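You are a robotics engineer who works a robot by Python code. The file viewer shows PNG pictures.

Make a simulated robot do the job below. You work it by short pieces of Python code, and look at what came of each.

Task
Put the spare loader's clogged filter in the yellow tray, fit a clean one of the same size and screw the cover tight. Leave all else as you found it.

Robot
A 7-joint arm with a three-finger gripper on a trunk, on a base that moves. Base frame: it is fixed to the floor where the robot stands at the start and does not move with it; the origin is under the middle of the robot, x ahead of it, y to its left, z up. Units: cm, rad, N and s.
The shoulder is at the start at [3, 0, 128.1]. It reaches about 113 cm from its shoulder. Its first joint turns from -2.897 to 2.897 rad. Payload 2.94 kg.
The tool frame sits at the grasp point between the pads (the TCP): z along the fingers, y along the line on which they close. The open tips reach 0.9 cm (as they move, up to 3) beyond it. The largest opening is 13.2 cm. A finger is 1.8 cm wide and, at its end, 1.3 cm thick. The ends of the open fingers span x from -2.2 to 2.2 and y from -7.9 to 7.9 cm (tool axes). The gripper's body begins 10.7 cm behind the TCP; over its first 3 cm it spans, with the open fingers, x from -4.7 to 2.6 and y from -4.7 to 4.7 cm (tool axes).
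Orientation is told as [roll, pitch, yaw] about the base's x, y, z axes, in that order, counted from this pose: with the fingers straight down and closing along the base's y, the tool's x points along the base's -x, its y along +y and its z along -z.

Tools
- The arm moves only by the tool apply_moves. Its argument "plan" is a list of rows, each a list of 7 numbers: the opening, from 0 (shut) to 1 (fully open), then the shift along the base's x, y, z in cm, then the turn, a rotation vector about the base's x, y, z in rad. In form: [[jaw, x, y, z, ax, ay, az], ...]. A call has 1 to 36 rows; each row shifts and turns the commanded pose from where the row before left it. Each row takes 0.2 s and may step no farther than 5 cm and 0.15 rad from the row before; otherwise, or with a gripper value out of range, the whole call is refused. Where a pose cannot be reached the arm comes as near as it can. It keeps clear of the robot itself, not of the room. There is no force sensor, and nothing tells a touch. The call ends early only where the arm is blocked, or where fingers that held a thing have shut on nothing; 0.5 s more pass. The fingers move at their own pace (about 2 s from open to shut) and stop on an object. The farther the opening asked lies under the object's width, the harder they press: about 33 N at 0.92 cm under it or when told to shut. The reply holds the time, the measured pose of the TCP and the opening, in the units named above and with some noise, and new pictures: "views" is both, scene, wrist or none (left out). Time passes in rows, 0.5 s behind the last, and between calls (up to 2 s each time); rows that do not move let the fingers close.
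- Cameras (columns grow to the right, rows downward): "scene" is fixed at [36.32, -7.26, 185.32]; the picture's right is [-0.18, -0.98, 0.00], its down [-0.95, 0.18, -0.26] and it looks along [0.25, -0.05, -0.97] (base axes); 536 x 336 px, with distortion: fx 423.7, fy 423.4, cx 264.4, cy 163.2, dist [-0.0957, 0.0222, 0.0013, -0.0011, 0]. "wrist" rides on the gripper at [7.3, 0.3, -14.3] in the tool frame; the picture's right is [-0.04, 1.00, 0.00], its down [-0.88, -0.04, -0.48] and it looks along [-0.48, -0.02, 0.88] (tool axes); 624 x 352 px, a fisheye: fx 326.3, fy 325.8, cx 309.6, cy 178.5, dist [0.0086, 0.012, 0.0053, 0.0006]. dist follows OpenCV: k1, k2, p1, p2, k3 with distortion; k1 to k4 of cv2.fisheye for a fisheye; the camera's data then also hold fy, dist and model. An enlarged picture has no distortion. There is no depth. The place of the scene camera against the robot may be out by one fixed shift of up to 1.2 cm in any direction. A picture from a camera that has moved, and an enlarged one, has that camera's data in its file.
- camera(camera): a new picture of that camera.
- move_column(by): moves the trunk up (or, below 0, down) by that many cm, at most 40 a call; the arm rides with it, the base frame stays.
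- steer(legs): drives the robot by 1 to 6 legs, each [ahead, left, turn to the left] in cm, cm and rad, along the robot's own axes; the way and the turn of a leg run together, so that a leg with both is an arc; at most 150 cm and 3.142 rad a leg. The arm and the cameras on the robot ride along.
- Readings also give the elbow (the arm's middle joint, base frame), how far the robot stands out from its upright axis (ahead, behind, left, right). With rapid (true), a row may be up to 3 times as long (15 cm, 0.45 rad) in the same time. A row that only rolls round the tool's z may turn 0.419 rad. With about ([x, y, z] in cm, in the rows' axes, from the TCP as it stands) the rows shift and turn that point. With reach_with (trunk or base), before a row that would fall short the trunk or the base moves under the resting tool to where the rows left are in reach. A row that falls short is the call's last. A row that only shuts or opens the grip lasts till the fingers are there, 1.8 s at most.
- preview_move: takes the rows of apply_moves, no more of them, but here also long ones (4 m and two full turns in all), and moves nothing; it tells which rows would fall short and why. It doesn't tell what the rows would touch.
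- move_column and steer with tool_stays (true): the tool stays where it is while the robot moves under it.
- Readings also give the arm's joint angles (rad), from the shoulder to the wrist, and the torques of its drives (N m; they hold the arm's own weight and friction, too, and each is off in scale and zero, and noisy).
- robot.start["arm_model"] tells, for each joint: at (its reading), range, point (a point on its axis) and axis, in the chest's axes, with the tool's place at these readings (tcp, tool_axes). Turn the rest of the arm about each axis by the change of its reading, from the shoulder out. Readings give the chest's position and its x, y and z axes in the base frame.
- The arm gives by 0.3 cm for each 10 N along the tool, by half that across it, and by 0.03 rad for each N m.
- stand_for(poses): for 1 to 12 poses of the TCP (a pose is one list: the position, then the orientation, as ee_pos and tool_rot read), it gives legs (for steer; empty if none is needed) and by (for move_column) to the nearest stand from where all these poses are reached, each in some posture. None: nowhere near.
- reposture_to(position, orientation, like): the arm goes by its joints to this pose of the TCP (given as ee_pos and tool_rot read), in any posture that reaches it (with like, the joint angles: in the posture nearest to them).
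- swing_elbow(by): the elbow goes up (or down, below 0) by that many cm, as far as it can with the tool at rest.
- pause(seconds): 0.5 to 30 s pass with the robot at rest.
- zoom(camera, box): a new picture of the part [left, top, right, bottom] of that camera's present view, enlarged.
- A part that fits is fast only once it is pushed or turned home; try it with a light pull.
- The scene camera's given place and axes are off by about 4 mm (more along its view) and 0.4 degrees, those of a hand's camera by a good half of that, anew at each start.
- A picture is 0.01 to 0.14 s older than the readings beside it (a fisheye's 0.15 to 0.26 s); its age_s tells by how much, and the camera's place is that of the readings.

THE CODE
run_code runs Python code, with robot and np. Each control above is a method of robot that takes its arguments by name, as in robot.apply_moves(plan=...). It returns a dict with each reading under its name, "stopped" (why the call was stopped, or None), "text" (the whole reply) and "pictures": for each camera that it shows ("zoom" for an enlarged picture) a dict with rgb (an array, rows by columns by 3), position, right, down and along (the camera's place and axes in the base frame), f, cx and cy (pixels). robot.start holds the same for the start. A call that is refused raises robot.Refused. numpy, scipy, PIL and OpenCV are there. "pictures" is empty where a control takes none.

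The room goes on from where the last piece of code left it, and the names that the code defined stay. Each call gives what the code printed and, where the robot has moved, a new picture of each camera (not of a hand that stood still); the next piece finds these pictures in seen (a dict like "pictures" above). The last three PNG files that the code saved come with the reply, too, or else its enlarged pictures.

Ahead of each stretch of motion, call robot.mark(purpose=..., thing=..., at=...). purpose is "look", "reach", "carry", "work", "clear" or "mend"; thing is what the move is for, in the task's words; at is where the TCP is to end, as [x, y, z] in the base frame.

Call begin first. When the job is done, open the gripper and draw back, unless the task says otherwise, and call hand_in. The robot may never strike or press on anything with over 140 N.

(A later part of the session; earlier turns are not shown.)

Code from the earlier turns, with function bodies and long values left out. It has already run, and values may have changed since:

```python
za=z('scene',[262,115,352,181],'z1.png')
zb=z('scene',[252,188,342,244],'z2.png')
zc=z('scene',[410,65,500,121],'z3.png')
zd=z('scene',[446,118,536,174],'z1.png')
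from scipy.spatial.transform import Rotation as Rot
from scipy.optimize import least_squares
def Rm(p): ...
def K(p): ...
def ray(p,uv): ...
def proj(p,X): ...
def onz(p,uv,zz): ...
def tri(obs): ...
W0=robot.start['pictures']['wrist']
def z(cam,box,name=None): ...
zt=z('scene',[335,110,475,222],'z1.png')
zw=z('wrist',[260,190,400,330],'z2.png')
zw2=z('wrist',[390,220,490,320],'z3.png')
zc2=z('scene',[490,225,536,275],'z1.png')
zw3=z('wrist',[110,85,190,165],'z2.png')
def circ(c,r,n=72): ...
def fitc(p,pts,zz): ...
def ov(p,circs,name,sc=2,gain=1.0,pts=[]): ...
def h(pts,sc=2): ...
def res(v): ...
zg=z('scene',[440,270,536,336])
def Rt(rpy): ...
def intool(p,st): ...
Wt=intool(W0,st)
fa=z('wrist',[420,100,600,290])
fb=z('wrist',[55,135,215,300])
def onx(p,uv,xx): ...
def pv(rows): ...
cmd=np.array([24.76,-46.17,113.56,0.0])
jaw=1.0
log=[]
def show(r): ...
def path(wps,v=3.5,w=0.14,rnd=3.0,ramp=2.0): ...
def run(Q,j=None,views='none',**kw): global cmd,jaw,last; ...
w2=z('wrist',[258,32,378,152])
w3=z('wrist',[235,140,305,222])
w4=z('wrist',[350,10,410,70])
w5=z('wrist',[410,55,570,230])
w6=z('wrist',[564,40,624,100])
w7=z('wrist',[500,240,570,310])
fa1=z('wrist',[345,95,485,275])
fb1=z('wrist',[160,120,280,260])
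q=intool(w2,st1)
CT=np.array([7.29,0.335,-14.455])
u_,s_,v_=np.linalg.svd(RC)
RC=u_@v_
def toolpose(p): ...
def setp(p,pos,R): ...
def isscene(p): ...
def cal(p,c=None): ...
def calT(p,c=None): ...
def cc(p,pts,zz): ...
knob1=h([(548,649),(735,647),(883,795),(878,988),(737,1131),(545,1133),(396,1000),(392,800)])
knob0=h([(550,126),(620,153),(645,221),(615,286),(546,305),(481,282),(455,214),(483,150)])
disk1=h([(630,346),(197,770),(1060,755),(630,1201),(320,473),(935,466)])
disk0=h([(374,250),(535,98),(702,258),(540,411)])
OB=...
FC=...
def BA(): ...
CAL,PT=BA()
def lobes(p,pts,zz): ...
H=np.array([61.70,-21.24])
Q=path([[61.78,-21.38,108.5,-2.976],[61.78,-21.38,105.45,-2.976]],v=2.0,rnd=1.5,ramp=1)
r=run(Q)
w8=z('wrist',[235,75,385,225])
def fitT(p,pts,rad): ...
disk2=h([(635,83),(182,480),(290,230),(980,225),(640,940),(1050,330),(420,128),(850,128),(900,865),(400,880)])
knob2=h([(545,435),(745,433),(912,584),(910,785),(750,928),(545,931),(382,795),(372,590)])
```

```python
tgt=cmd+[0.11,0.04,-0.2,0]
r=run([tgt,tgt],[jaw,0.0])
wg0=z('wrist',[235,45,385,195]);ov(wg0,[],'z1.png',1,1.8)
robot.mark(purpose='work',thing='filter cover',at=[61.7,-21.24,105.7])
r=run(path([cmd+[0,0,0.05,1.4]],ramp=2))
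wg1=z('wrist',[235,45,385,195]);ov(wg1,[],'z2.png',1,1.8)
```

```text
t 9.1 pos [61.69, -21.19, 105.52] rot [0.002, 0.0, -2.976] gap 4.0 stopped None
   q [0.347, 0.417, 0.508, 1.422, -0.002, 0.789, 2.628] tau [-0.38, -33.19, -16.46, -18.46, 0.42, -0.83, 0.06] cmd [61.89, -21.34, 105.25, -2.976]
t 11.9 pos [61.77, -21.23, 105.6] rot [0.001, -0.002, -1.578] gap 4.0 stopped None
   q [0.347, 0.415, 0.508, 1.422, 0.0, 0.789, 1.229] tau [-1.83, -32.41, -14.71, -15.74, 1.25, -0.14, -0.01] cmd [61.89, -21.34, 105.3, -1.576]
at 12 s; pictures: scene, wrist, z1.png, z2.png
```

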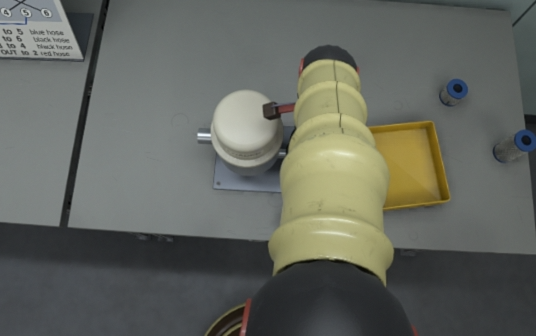

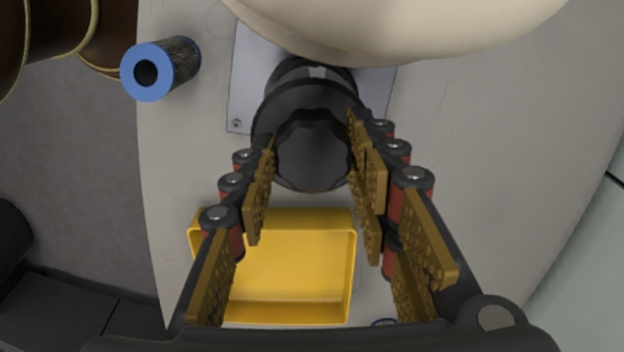

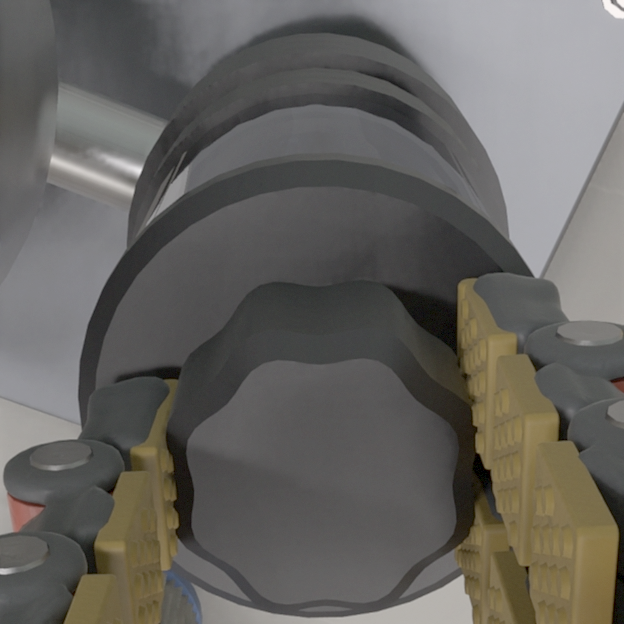

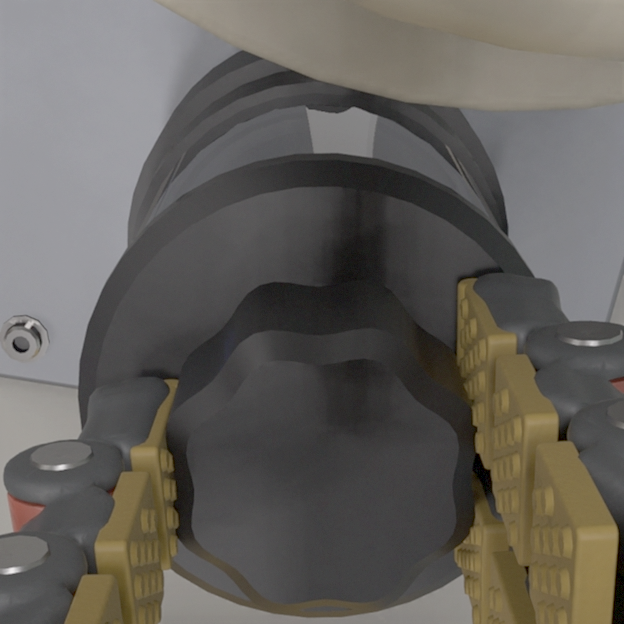

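```python
wB1=z('wrist',[112,22,208,118]);ov(wB1,[],'z1.png',1,1.5)
Q=path([cmd+[0,0,0.32,4.12]],ramp=2,w=0.147)
Q=np.vstack([Q,Q[-1]+[0,0,.25,0],Q[-1]+[0,0,.5,0]]);print(len(Q))
r=run(Q)
wg2=z('wrist',[235,25,385,175]);ov(wg2,[],'z2.png',1,1.8)
```

```text
33
t 18.7 pos [61.66, -21.07, 105.8] rot [0.003, -0.002, 2.543] gap 3.97 stopped None
   q [0.346, 0.408, 0.511, 1.421, -0.003, 0.799, -2.887] tau [-1.99, -39.67, -18.09, -20.77, 0.84, -0.4, 0.12] cmd [61.89, -21.34, 106.12, 2.544]
at 19 s; pictures: scene, wrist, z1.png, z2.png
```

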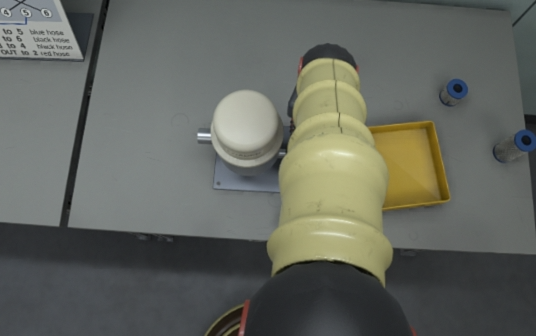

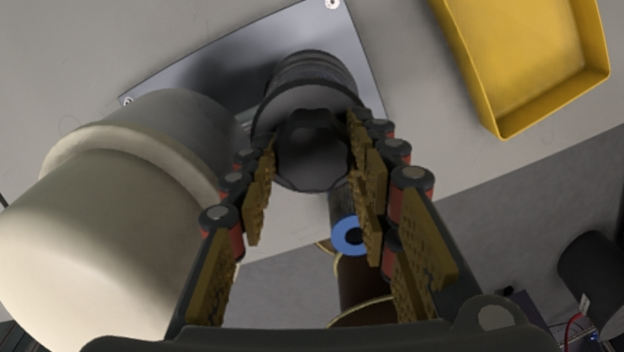

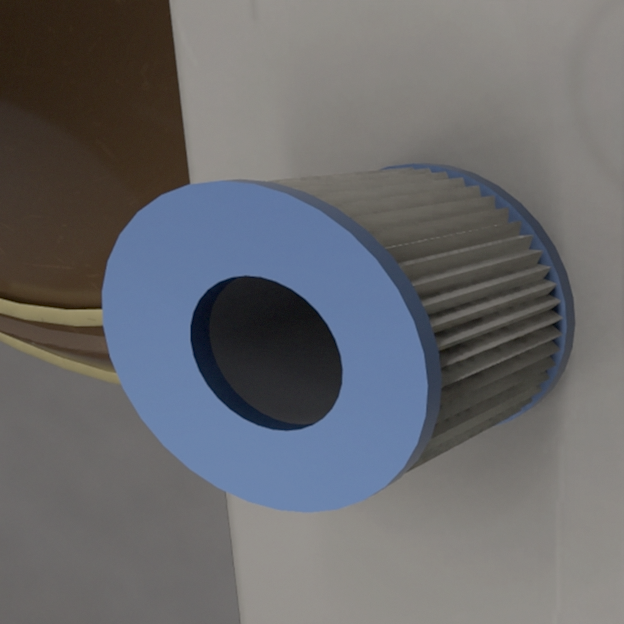

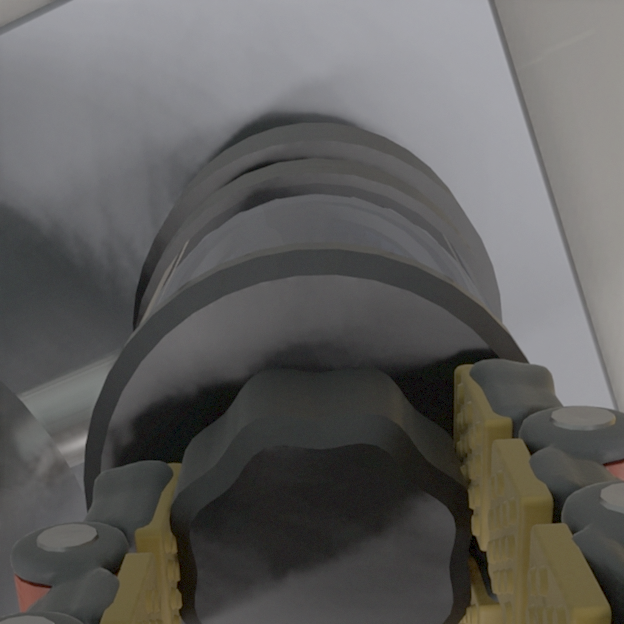

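```python
for zz in (105.3,106.3):
    c,rr,e=fitc(cal(wg1),[(160,2),(240,50),(320,82),(400,102),(490,110),(560,108),(620,100)],zz);print(c,rr,e,np.linalg.norm(c[:2]-H)-rr)
    P=onz(calT(wg1),[(240,50),(320,82),(400,102),(450,107),(490,110),(560,108)],105.6-zz);print(np.linalg.norm(P[:,:2],axis=1))
AM=robot.start['arm_model']
def FK(r):
    qq=np.array(r['joint angles'])-AM['at'];C=np.array(r['chest axes']).T;cp=np.array(r['chest position'])
    R=np.eye(3);t=np.zeros(3);ax=[];pt=[]
    for i in range(7):
        a=np.array(AM['axis'][i]);p=np.array(AM['point'][i])
        ax.append(C@R@a);pt.append(cp+C@(R@p+t))
        Ri=Rot.from_rotvec(a/np.linalg.norm(a)*qq[i]).as_matrix()
        t=t+R@(p-Ri@p);R=R@Ri
    X=cp+C@(R@AM['tcp']+t)
    J=np.array([np.r_[np.cross(a,X-p)/100,a] for a,p in zip(ax,pt)])
    return X,J
for c,r in log: print(c,FK(r)[0],r['ee_pos'],r['chest position'])
print(FK(r)[1])
```

```text
[ 64.19  -9.6  105.3 ] 6.887 0.01 5.0164247722632895
[5.6  5.19 5.05 5.12 5.22 5.56]
[ 64.03  -9.91 106.3 ] 6.417 0.01 5.153875142668818
[5.7  5.32 5.18 5.24 5.32 5.61]
[ 61.25 -20.9  111.5   -2.98] [ 60.98 -20.32 112.17] [61.17, -20.72, 111.71] [0.59, -0.0, 128.11]
[ 61.78 -21.38 105.45  -2.98] [ 61.24 -20.89 106.05] [61.64, -21.22, 105.62] [0.62, -0.01, 128.11]
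[ 61.89 -21.34 105.25  -2.98] [ 61.5  -20.88 105.89] [61.69, -21.19, 105.52] [0.6, -0.04, 128.11]
[ 61.89 -21.34 105.3   -1.58] [ 61.55 -21.02 105.88] [61.77, -21.23, 105.6] [0.59, -0.21, 127.98]
[ 61.89 -21.34 106.12   2.54] [ 61.48 -20.94 106.07] [61.66, -21.07, 105.8] [0.72, -0.2, 127.91]
[[-0.21 -0.58  0.   -0.   -0.   -1.  ]
 [-0.21  0.07 -0.62  0.34  0.94 -0.  ]
 [-0.4   0.14 -0.53  0.34  0.94 -0.  ]
 [-0.5   0.18 -0.32  0.34  0.94 -0.  ]
 [ 0.06  0.18 -0.    0.67 -0.24 -0.7 ]
 [-0.25  0.09  0.    0.34  0.94 -0.  ]
 [-0.    0.   -0.   -0.   -0.   -1.  ]]
at 19 s; pictures: none, as the robot has not moved
```

```python
def rewind(dyaw,zend,gap=5.3,lift=2.2,relax=0.0,dxy=(0,0)):
    s=np.sign(dyaw);c=cmd.copy();Q=[];J=[]
    if np.any(relax): c=c+relax;Q.append(c.copy());J.append(jaw)
    g=gap/13.2;Q.append(c.copy());J.append(g)
    y0=c[3];zt_=max(c[2],zend)+lift
    for fr,a in ((.5,.04),(1,.145)):
        c=c.copy();c[2]=Q[len(J)-1][2]+(zt_-Q[len(J)-1][2])*fr;c[3]+=s*a;Q.append(c)
    rem=abs(dyaw)-2*.185;n=int(np.ceil(rem/.38+.6));wt=np.ones(n);wt[0]=wt[-1]=.7;wt*=rem/wt.sum()
    for a in wt: c=c+[0,0,0,s*a];Q.append(c)
    for a in (.145,.04): c=c+[dxy[0]/2,dxy[1]/2,(zend-zt_)/2,s*a];Q.append(c)
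    J+= [g]*(len(Q)-len(J))
    return np.array(Q),J
robot.mark(purpose='reach',thing='filter cover',at=[61.7,-21.24,105.8])
Q,J=rewind(-1.5*np.pi,105.55,relax=np.array([0,0,-.55,0]))
r=run(Q,J)
w9=z('wrist',[235,75,385,225]);ov(calT(w9),[((0,0,3.45),3.41),((0,0,.85),1.9)],'z1.png',2,1.8)
```

```text
t 23.6 pos [61.82, -21.17, 105.79] rot [-0.006, 0.001, -2.169] gap 5.29 stopped None
   q [0.347, 0.414, 0.513, 1.41, 0.003, 0.805, 1.819] tau [1.04, -34.48, -15.42, -16.98, 0.14, -0.64, -0.03] cmd [61.89, -21.34, 105.55, -2.168]
at 24 s; pictures: scene, wrist, z1.png
```

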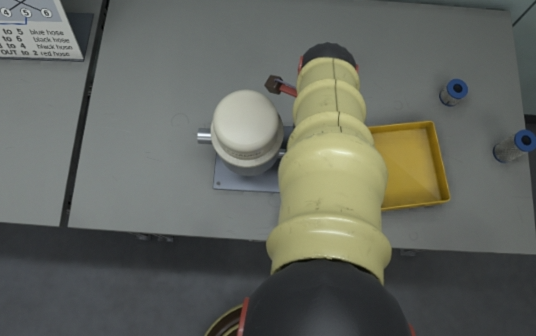

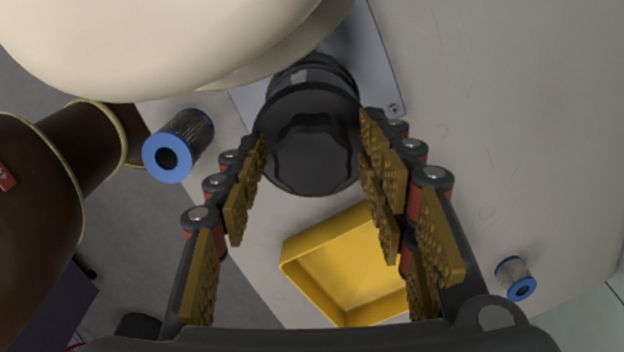

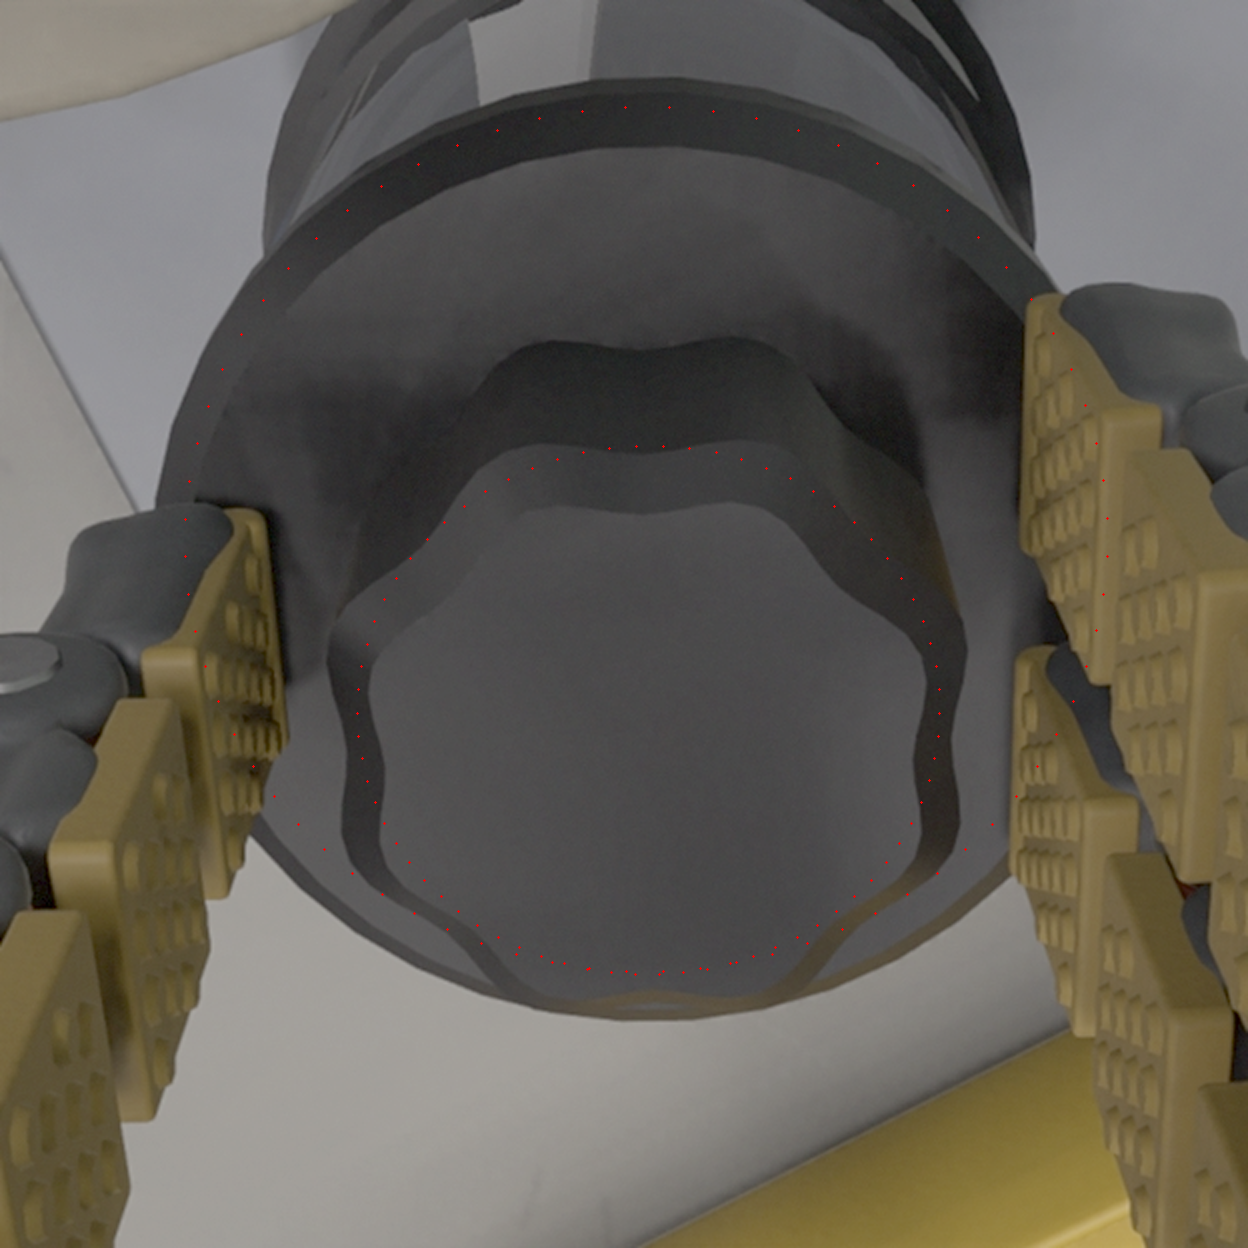

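```python
disk3=h([(650,147),(195,490),(290,305),(440,190),(850,185),(980,280),(350,910),(420,955),(900,945)])
knob3=h([(550,505),(750,503),(918,654),(915,853),(755,993),(550,996),(386,860),(376,660)])
a=fitT(w9,disk3,3.41);b=fitT(w9,knob3,1.903);print(a,b)
off=Rt([0,0,cmd[3]])@((a[0]+b[0])/2*[1,1,0])*0.85;print(off)
tgt=cmd+np.r_[off,0]
robot.mark(purpose='work',thing='filter cover',at=[61.7,-21.24,106.4])
r=run([tgt,tgt],[jaw,0.0])
Q=path([cmd+[0,0,0.25,2.1]],ramp=2,w=0.147)
Q=np.vstack([Q,Q[-1]+[0,0,.2,0],Q[-1]+[0,0,.4,0]]);print(len(Q))
r=run(Q)
wg3=z('wrist',[235,25,385,175]);ov(wg3,[],'z2.png',1,1.8)
```

```text
(array([-0.2 ,  0.01,  3.15]), np.float64(3.41), np.float64(0.03)) (array([-0.27, -0.01,  0.81]), np.float64(1.903), np.float64(0.01))
[-0.11 -0.17  0.  ]
t 25.3 pos [61.78, -21.38, 105.83] rot [-0.004, 0.002, -2.166] gap 3.95 stopped None
   q [0.351, 0.408, 0.517, 1.415, 0.005, 0.798, 1.812] tau [0.16, -34.3, -15.28, -15.14, 0.3, 0.52, 0.09] cmd [61.78, -21.506, 105.55, -2.168]
19
t 29.3 pos [61.78, -21.27, 105.83] rot [-0.001, -0.003, -0.072] gap 3.95 stopped None
   q [0.349, 0.398, 0.52, 1.422, 0.0, 0.792, -0.279] tau [2.17, -40.48, -17.15, -16.53, -0.72, 2.45, 0.02] cmd [61.78, -21.506, 106.2, -0.068]
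at 29 s; pictures: scene, wrist, z2.png
```

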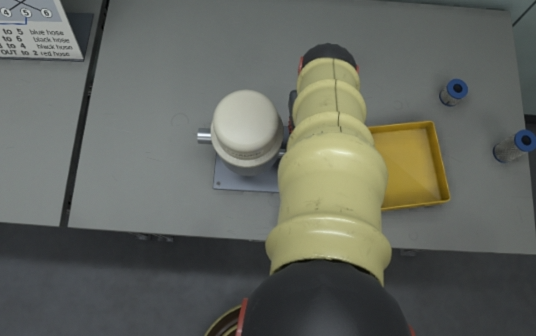

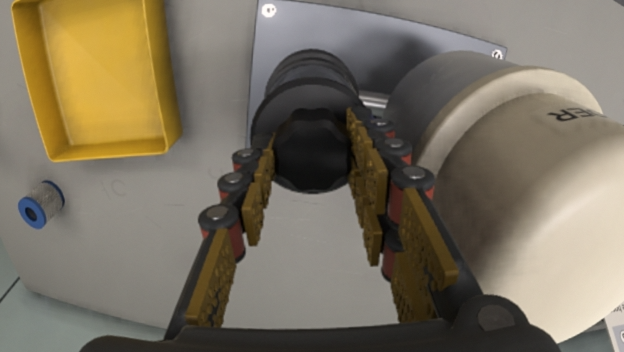

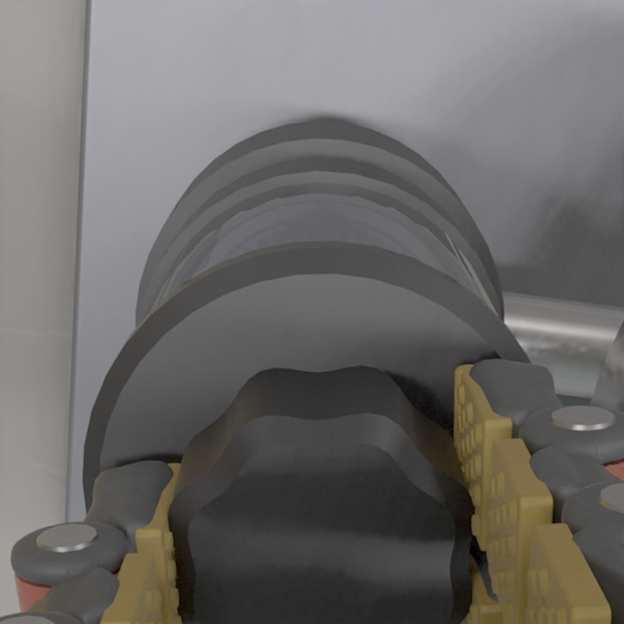

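```python
Q=path([[61.87,-21.38,106.2,1.33]],ramp=1,w=0.147)
r=run(Q)
wg4=z('wrist',[235,25,385,175]);ov(wg4,[],'z2.png',1,1.8);print(toolpose(wg4)[0],toolpose(wg3)[0],toolpose(wg2)[0],toolpose(wg1)[0],toolpose(wg0)[0])
```

```text
t 31.9 pos [61.73, -21.05, 105.89] rot [-0.001, -0.002, 1.328] gap 3.95 stopped None
   q [0.349, 0.394, 0.522, 1.422, 0.009, 0.794, -1.684] tau [2.08, -40.37, -18.06, -17.58, -0.9, 1.83, 0.02] cmd [61.87, -21.38, 106.2, 1.33]
[ 61.78 -21.19 105.96] [ 61.99 -21.24 105.77] [ 61.69 -21.24 105.66] [ 61.64 -21.27 105.54] [ 61.64 -21.29 105.36]
at 32 s; pictures: scene, wrist, z2.png
```

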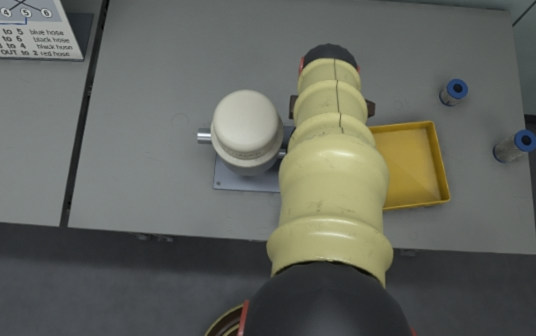

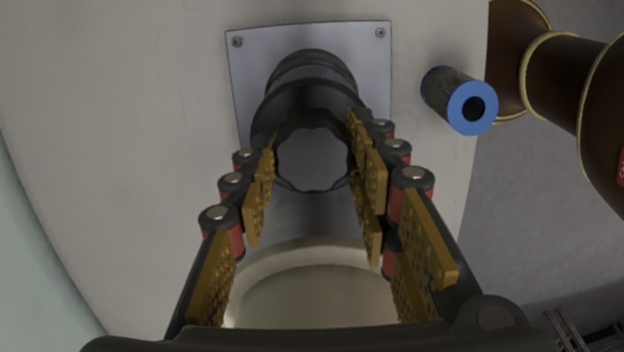

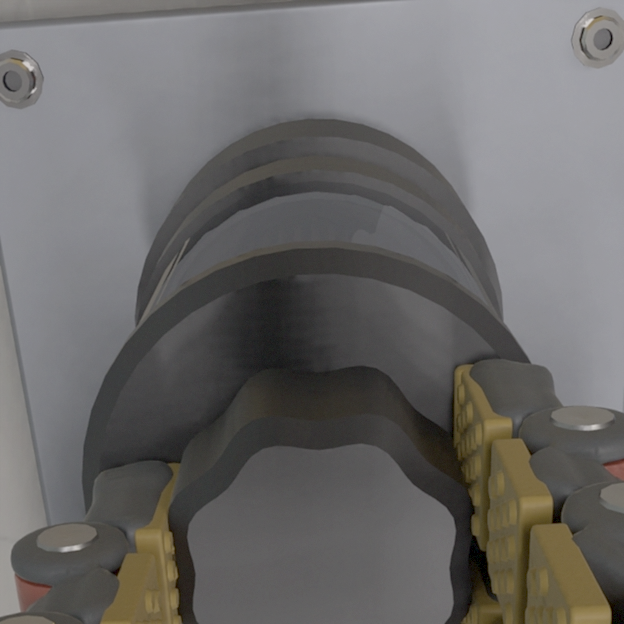

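```python
Q=path([[61.87,-21.34,106.25,2.58]],ramp=1,w=0.147)
r=run(Q)
wg5=z('wrist',[235,25,385,175]);ov(wg5,[],'z2.png',1,1.8);print(toolpose(wg5)[0])
```

```text
t 34.2 pos [61.74, -21.22, 106.09] rot [0.0, -0.002, 2.579] gap 3.95 stopped None
   q [0.349, 0.398, 0.52, 1.419, 0.003, 0.801, -2.932] tau [0.14, -40.49, -17.65, -19.5, 0.4, 1.02, 0.17] cmd [61.87, -21.34, 106.25, 2.58]
[ 61.65 -21.39 106.09]
at 34 s; pictures: scene, wrist, z2.png
```

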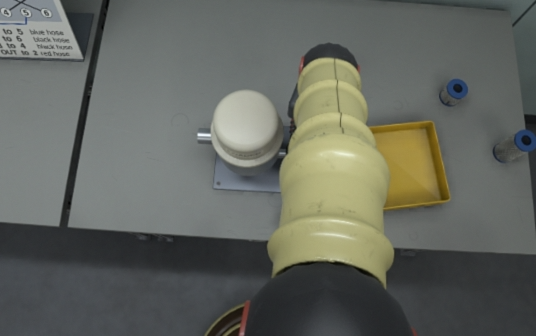

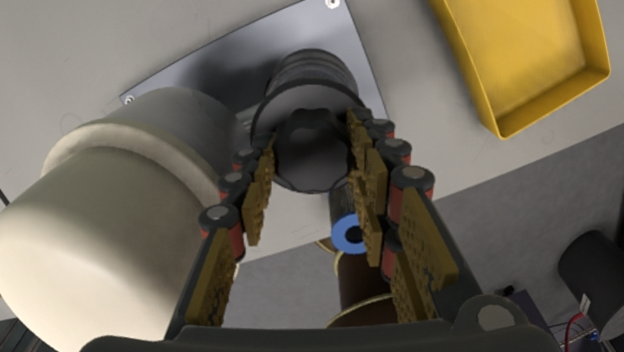

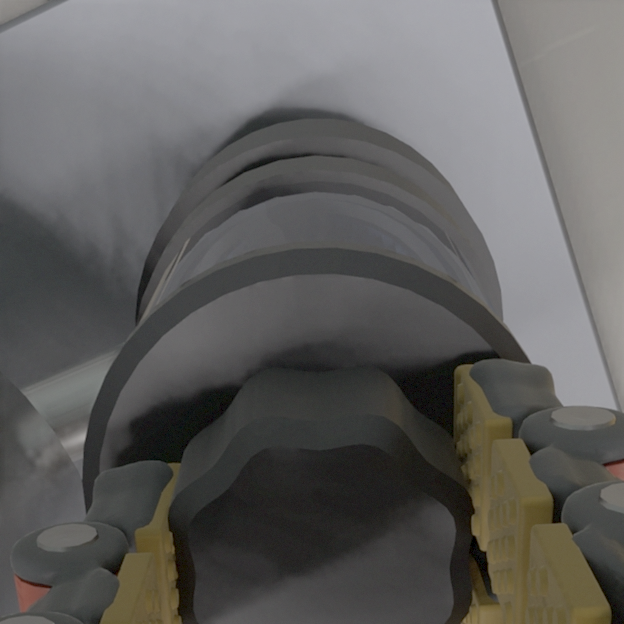

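```python
r=run([cmd+[0,0,.25,0],cmd+[0,0,.5,0]])
wg6=z('wrist',[235,25,385,175]);ov(wg6,[],'z2.png',1,1.8);print(toolpose(wg6)[0])
```

```text
t 34.8 pos [61.74, -21.22, 106.1] rot [0.0, -0.002, 2.581] gap 3.95 stopped None
   q [0.349, 0.391, 0.522, 1.424, 0.003, 0.799, -2.932] tau [0.45, -46.66, -21.14, -21.32, 0.41, 2.18, -0.04] cmd [61.87, -21.34, 106.75, 2.58]
[ 61.65 -21.39 106.09]
at 35 s; pictures: scene, wrist, z2.png
```

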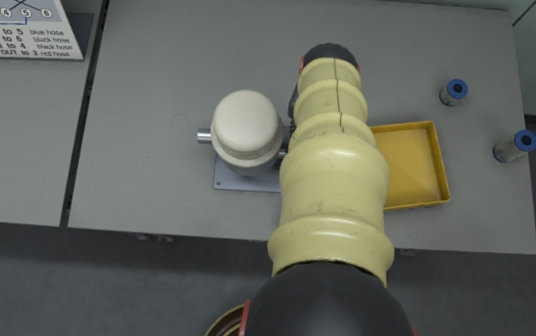

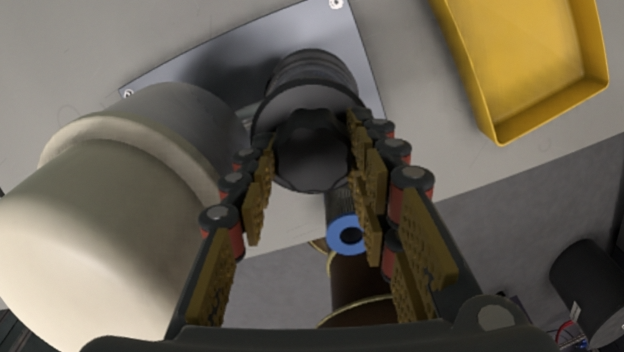

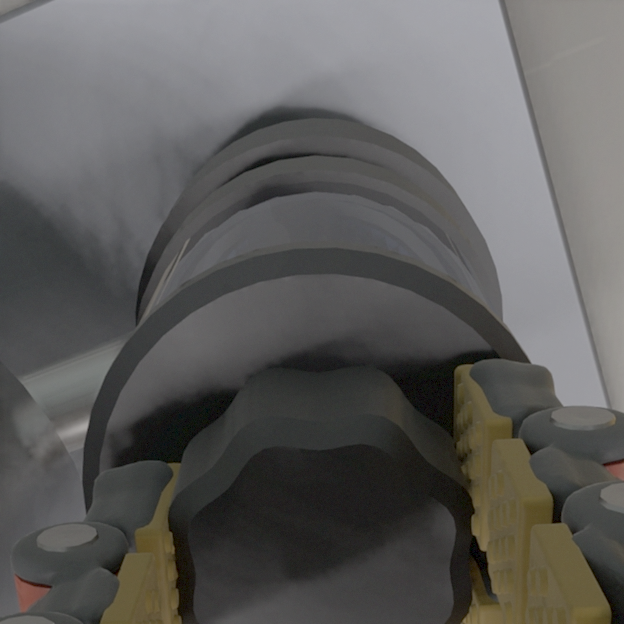

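```python
robot.mark(purpose='reach',thing='filter cover',at=[61.7,-21.24,106.1])
Q,J=rewind(-1.75*np.pi,105.9,relax=np.array([0,0,-.8,0]),dxy=(-0.03,-0.06))
r=run(np.vstack([Q,Q[-1]]),J+[J[-1]])
w9=z('wrist',[235,75,385,225]);ov(calT(w9),[((0,0,3.45),3.41),((0,0,.85),1.9)],'z1.png',2,1.8);print(toolpose(w9)[0])
```

```text
t 39.9 pos [61.83, -21.15, 106.24] rot [-0.001, -0.003, -2.918] gap 5.27 stopped None
   q [0.347, 0.401, 0.518, 1.412, 0.002, 0.808, 2.567] tau [0.18, -33.61, -15.81, -17.45, 0.2, -0.43, 0.09] cmd [61.84, -21.4, 105.9, -2.918]
[ 61.75 -21.21 106.29]
at 40 s; pictures: scene, wrist, z1.png
```

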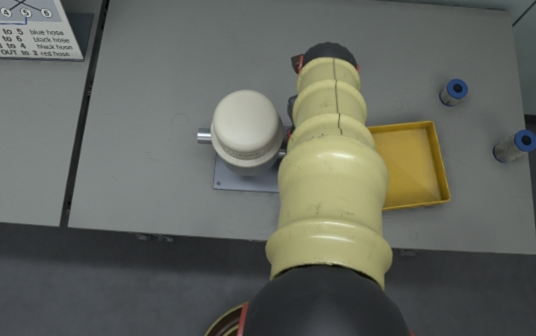

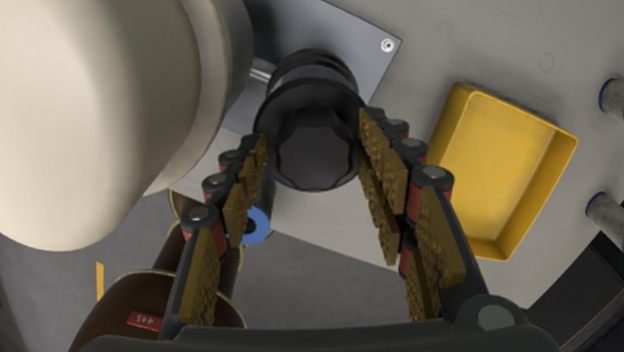

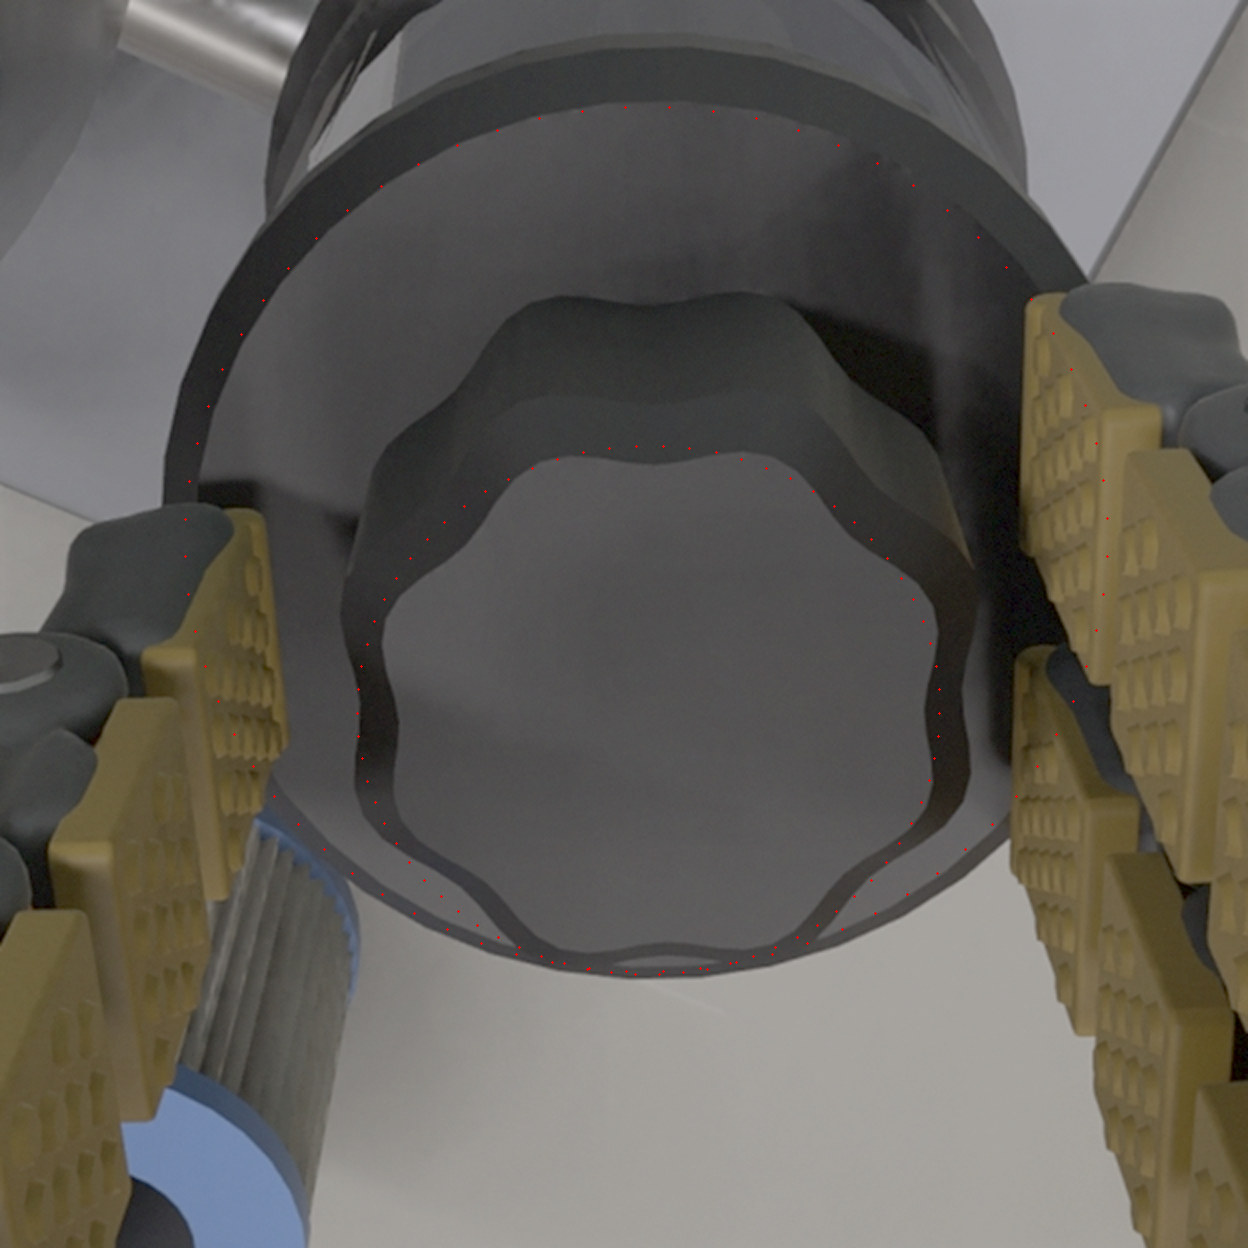

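```python
robot.mark(purpose='work',thing='filter cover',at=[61.7,-21.24,106.8])
c0=cmd.copy()
Q=path([[61.86,-21.38,106.55,cmd[3]+2.6]],ramp=2,w=0.147)
Q=np.vstack([c0,Q,Q[-1]])
r=run(Q,0.0)
wg7=z('wrist',[235,25,385,175]);ov(wg7,[],'z2.png',1,1.8);print(toolpose(wg7)[0])
```

```text
t 45.4 pos [61.88, -21.31, 106.32] rot [-0.002, 0.002, -0.31] gap 3.96 stopped None
   q [0.349, 0.391, 0.522, 1.417, 0.0, 0.805, -0.038] tau [2.72, -40.37, -18.49, -20.05, -0.8, 1.67, 0.04] cmd [61.86, -21.38, 106.55, -0.318]
[ 61.79 -21.29 106.24]
at 45 s; pictures: scene, wrist, z2.png
```

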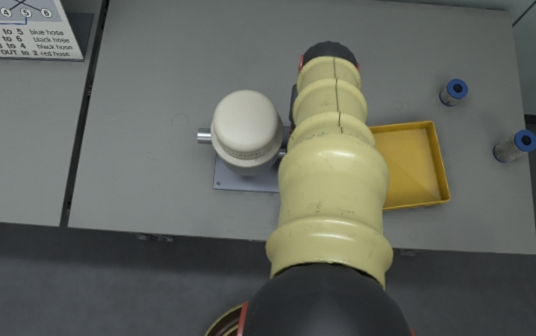

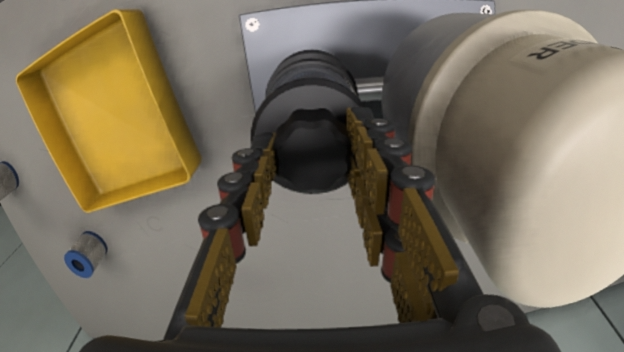

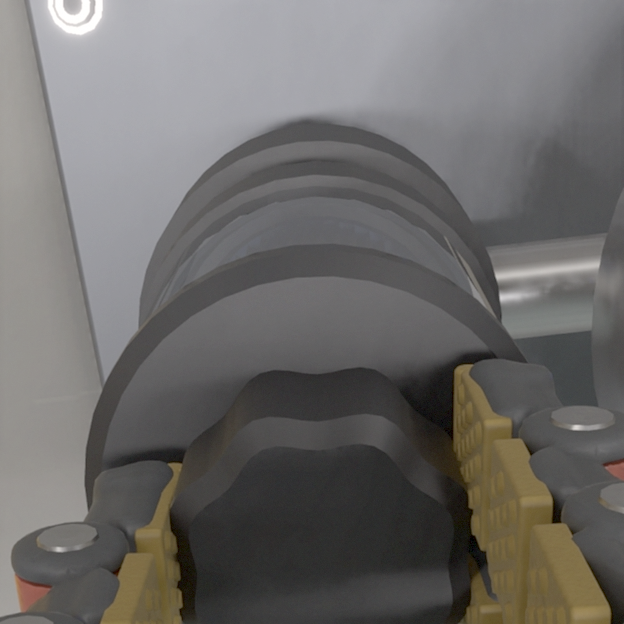

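```python
Q=path([[61.86,-21.34,107.0,1.25]],ramp=1,w=0.147)
r=run(np.vstack([Q,Q[-1]]))
wg8=z('wrist',[235,25,385,175]);ov(wg8,[],'z2.png',1,1.8);print(toolpose(wg8)[0])
```

```text
t 48.1 pos [61.72, -21.13, 106.39] rot [-0.004, 0.0, 1.252] gap 3.96 stopped None
   q [0.349, 0.38, 0.524, 1.428, 0.002, 0.798, -1.606] tau [4.05, -45.16, -20.49, -20.43, -1.45, 2.9, -0.04] cmd [61.86, -21.34, 107.0, 1.25]
[ 61.63 -21.25 106.4 ]
at 48 s; pictures: scene, wrist, z2.png
```

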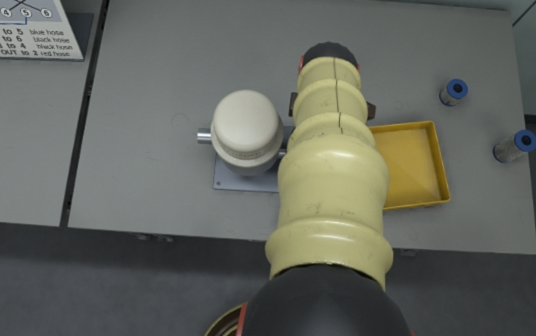

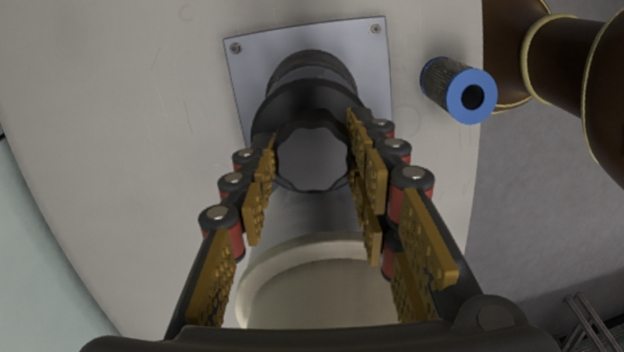

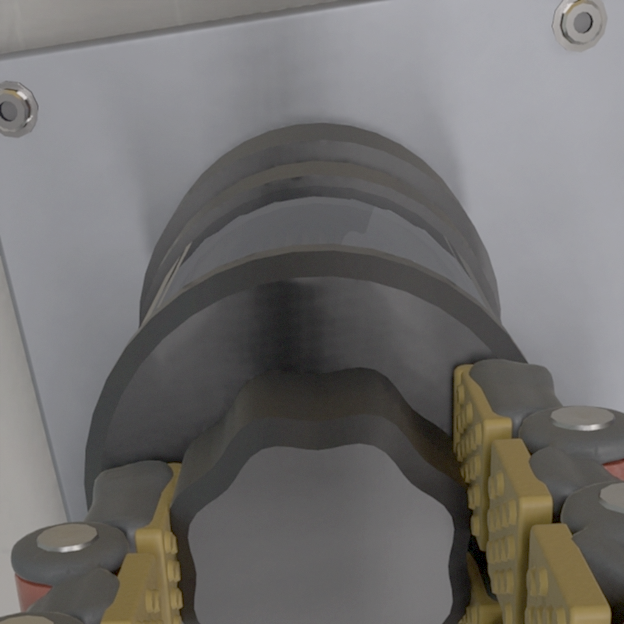

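```python
Q=path([[61.86,-21.32,107.0,2.61]],ramp=1,w=0.147)
r=run(np.vstack([Q,Q[-1]]))
wg9=z('wrist',[235,25,385,175]);ov(wg9,[],'z2.png',1,1.8);print(toolpose(wg9)[0])
```

```text
t 50.6 pos [61.83, -21.3, 106.54] rot [-0.005, 0.0, 2.611] gap 3.96 stopped None
   q [0.351, 0.382, 0.524, 1.422, 0.005, 0.803, -2.967] tau [2.38, -43.48, -20.4, -21.36, -0.66, 1.82, -0.02] cmd [61.86, -21.32, 107.0, 2.61]
[ 61.59 -21.35 106.42]
at 51 s; pictures: scene, wrist, z2.png
```

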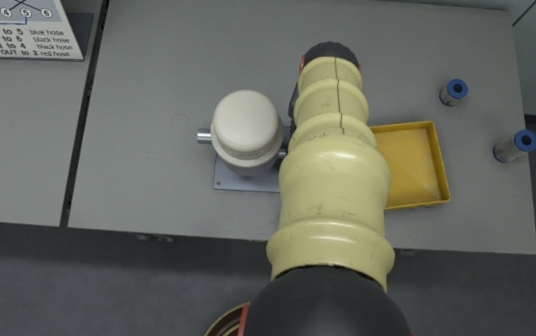

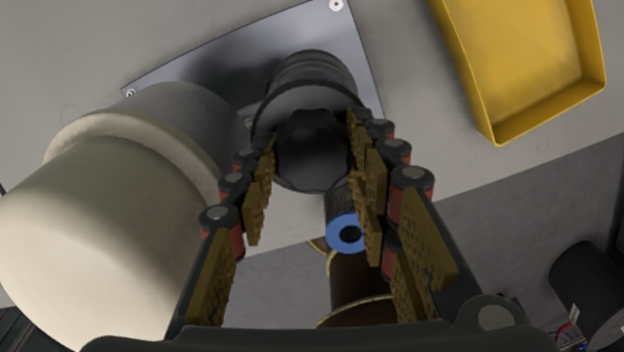

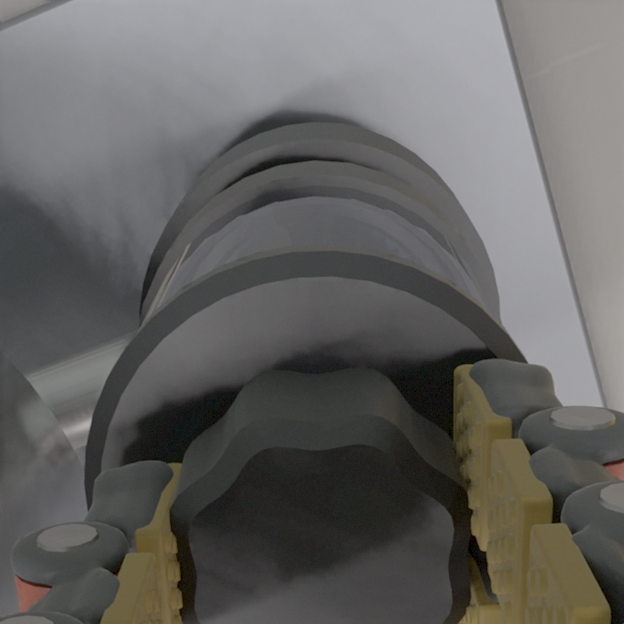

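```python
from scipy import ndimage as ndi
def edgefit(q,c0,r0,angs,fixr=None,w=0.18,sign=0,it=3,chan=None):
    # refine a horizontal circle (frame of q) from radial gradients; returns image points
    g=q['rgb'].astype(float).mean(2) if chan is None else chan(q['rgb'].astype(float))
    g=ndi.gaussian_filter(g,1.0);c=np.array(c0,float);r=r0
    for _ in range(it):
        pts=[]
        for a in angs:
            rs=np.linspace(r-w,r+w,61)
            U=proj(q,c+np.c_[rs*np.cos(a),rs*np.sin(a),0*rs])
            if U.min()<1 or U[:,0].max()>g.shape[1]-2 or U[:,1].max()>g.shape[0]-2: continue
            v=ndi.map_coordinates(g,U[:,::-1].T,order=3,prefilter=False);d=np.gradient(v)
            d=np.abs(d) if sign==0 else d*sign
            pts.append(U[np.argmax(d)])
        pts=np.array(pts)
        for k in range(4):
            c,r,_e=fitc(q,pts,c[2]);e=np.abs(np.linalg.norm(onz(q,pts,c[2])[:,:2]-c[:2],axis=1)-r)
            pts=pts[e<max(2.5*np.median(e),0.01)]
        w=max(w*.6,.07)
    return pts
A1=np.radians(np.r_[-70:42:2.])
for n,p in (('0',wg0),('80',wg1),('316',wg2),('436',wg3),('516',wg4),('588',wg6),('737',wg7),('827',wg8),('905',wg9)):
    pts=edgefit(calT(p),(0,0,3.45),3.41,A1,w=.13)
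    c,rr,e=fitT(p,pts,3.41);print(n,c,e,len(pts),round(toolpose(p)[0][2]-c[2],2))
```

```text
0 [ 0.01 -0.02  3.35] 0.01 56 102.01
80 [ 0.02 -0.02  3.34] 0.01 56 102.21
316 [ 0.02 -0.02  3.32] 0.01 56 102.34
436 [ 0.05 -0.02  3.23] 0.01 56 102.54
516 [ 0.05 -0.02  3.2 ] 0.01 53 102.76
588 [ 0.05 -0.02  3.2 ] 0.01 56 102.89
737 [-0.02 -0.02  3.38] 0.01 56 102.86
827 [-0.02 -0.02  3.37] 0.01 52 103.03
905 [-0.02 -0.02  3.37] 0.01 56 103.05
at 51 s; pictures: none, as the robot has not moved
```

```python
robot.mark(purpose='reach',thing='filter cover',at=[61.7,-21.24,106.5])
Q,J=rewind(-1.75*np.pi,106.2,relax=np.array([0,0,-.7,0]),dxy=(-0.01,-0.07))
r=run(Q,J)
robot.mark(purpose='work',thing='filter cover',at=[61.7,-21.24,107.2])
c0=cmd.copy()
Q=path([[61.86,-21.36,107.2,cmd[3]+3.35]],ramp=2,w=0.147)
r=run(np.vstack([c0,Q,Q[-1]]),0.0)
wg10=z('wrist',[235,25,385,175]);ov(wg10,[],'z2.png',1,1.8);print(toolpose(wg10)[0])
print(fitT(wg10,edgefit(calT(wg10),(0,0,3.45),3.41,A1,w=.13),3.41))
```

```text
t 55.6 pos [61.84, -21.43, 106.54] rot [-0.005, -0.003, -2.883] gap 5.3 stopped None
   q [0.353, 0.398, 0.518, 1.408, 0.003, 0.813, 2.527] tau [1.19, -34.1, -15.4, -16.41, 0.1, -0.66, 0.02] cmd [61.85, -21.39, 106.2, -2.888]
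t 62.4 pos [61.79, -21.33, 107.42] rot [0.002, 0.002, 0.469] gap 3.98 stopped None
   q [0.351, 0.387, 0.513, 1.412, 0.002, 0.826, -0.822] tau [0.53, -34.14, -16.11, -18.3, 0.1, -0.35, 0.15] cmd [61.86, -21.36, 107.2, 0.462]
[ 61.63 -21.41 107.34]
(array([ 0.02, -0.02,  3.43]), np.float64(3.41), np.float64(0.01))
at 62 s; pictures: scene, wrist, z2.png
```

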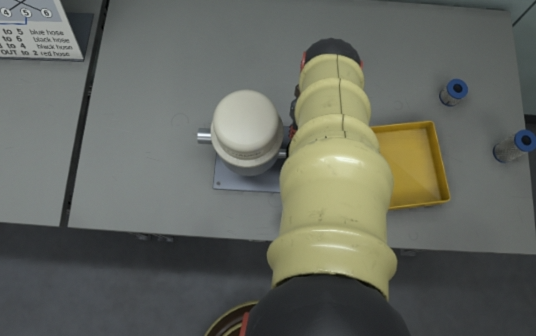

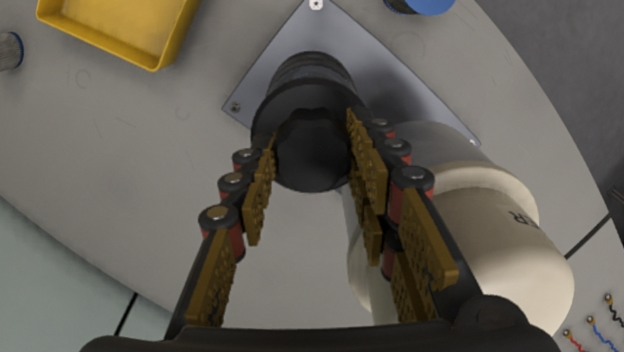

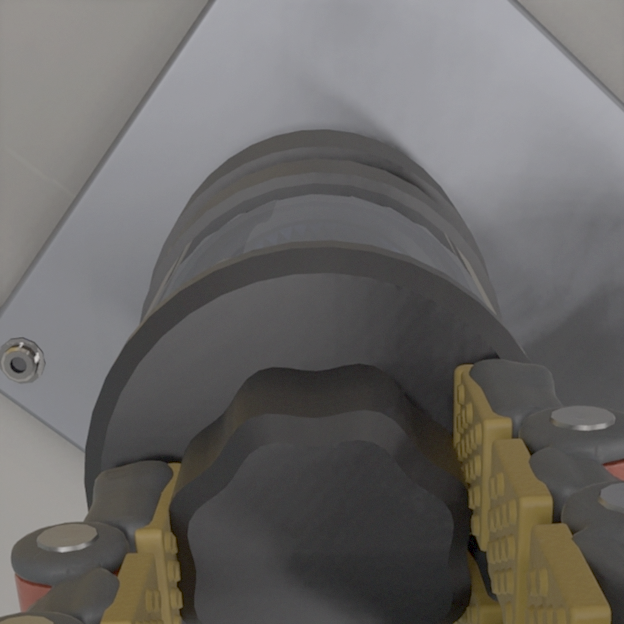

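```python
CS=np.array([73.0,-38.5])
robot.mark(purpose='carry',thing='filter cover',at=[73.0,-38.5,98.3])
Q=path([[61.84,-21.36,117.3,cmd[3]],[*CS,114.0,1.33],[*CS,99.6,1.33]],v=3.2,rnd=[2.0,6.0])
Q=np.vstack([Q,[*CS,98.8,1.33],[*CS,98.3,1.33],[*CS,98.0,1.33],[*CS,98.0,1.33]]);print(Q)
r=run(Q)
wg11=z('wrist',[235,25,385,175]);ov(wg11,[],'z2.png',1,1.8);print(toolpose(wg11)[0])
print(fitT(wg11,edgefit(calT(wg11),(0,0,3.45),3.41,A1,w=.13),3.41))
sa=z('scene',[262,118,352,178]);ov(sa,[],'z1.png',2,1.6)
```

```text
[[ 61.86 -21.36 108.21   0.46]
 [ 61.85 -21.36 110.23   0.46]
 [ 61.85 -21.36 113.26   0.46]
 [ 61.94 -21.51 116.27   0.47]
 [ 63.42 -23.78 116.83   0.58]
 [ 65.05 -26.29 116.35   0.71]
 [ 66.69 -28.8  115.87   0.84]
 [ 68.32 -31.31 115.38   0.97]
 [ 69.95 -33.82 114.89   1.09]
 [ 71.49 -36.18 113.83   1.21]
 [ 72.59 -37.87 111.62   1.3 ]
 [ 72.98 -38.47 108.7    1.33]
 [ 73.   -38.5  105.66   1.33]
 [ 73.   -38.5  102.63   1.33]
 [ 73.   -38.5  100.61   1.33]
 [ 73.   -38.5   99.6    1.33]
 [ 73.   -38.5   98.8    1.33]
 [ 73.   -38.5   98.3    1.33]
 [ 73.   -38.5   98.     1.33]
 [ 73.   -38.5   98.     1.33]]
t 66.6 pos [72.81, -38.59, 98.67] rot [0.002, -0.002, 1.334] gap 3.98 stopped None
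   q [0.506, 0.986, 0.295, 0.812, 0.002, 1.045, -1.841] tau [0.1, -42.57, -16.89, -19.51, 0.09, -1.18, -0.05] cmd [73.0, -38.5, 98.0, 1.33]
[ 72.79 -38.66  98.56]
(array([ 0.02, -0.02,  3.39]), np.float64(3.41), np.float64(0.01))
at 67 s; pictures: scene, wrist, z2.png, z1.png
```

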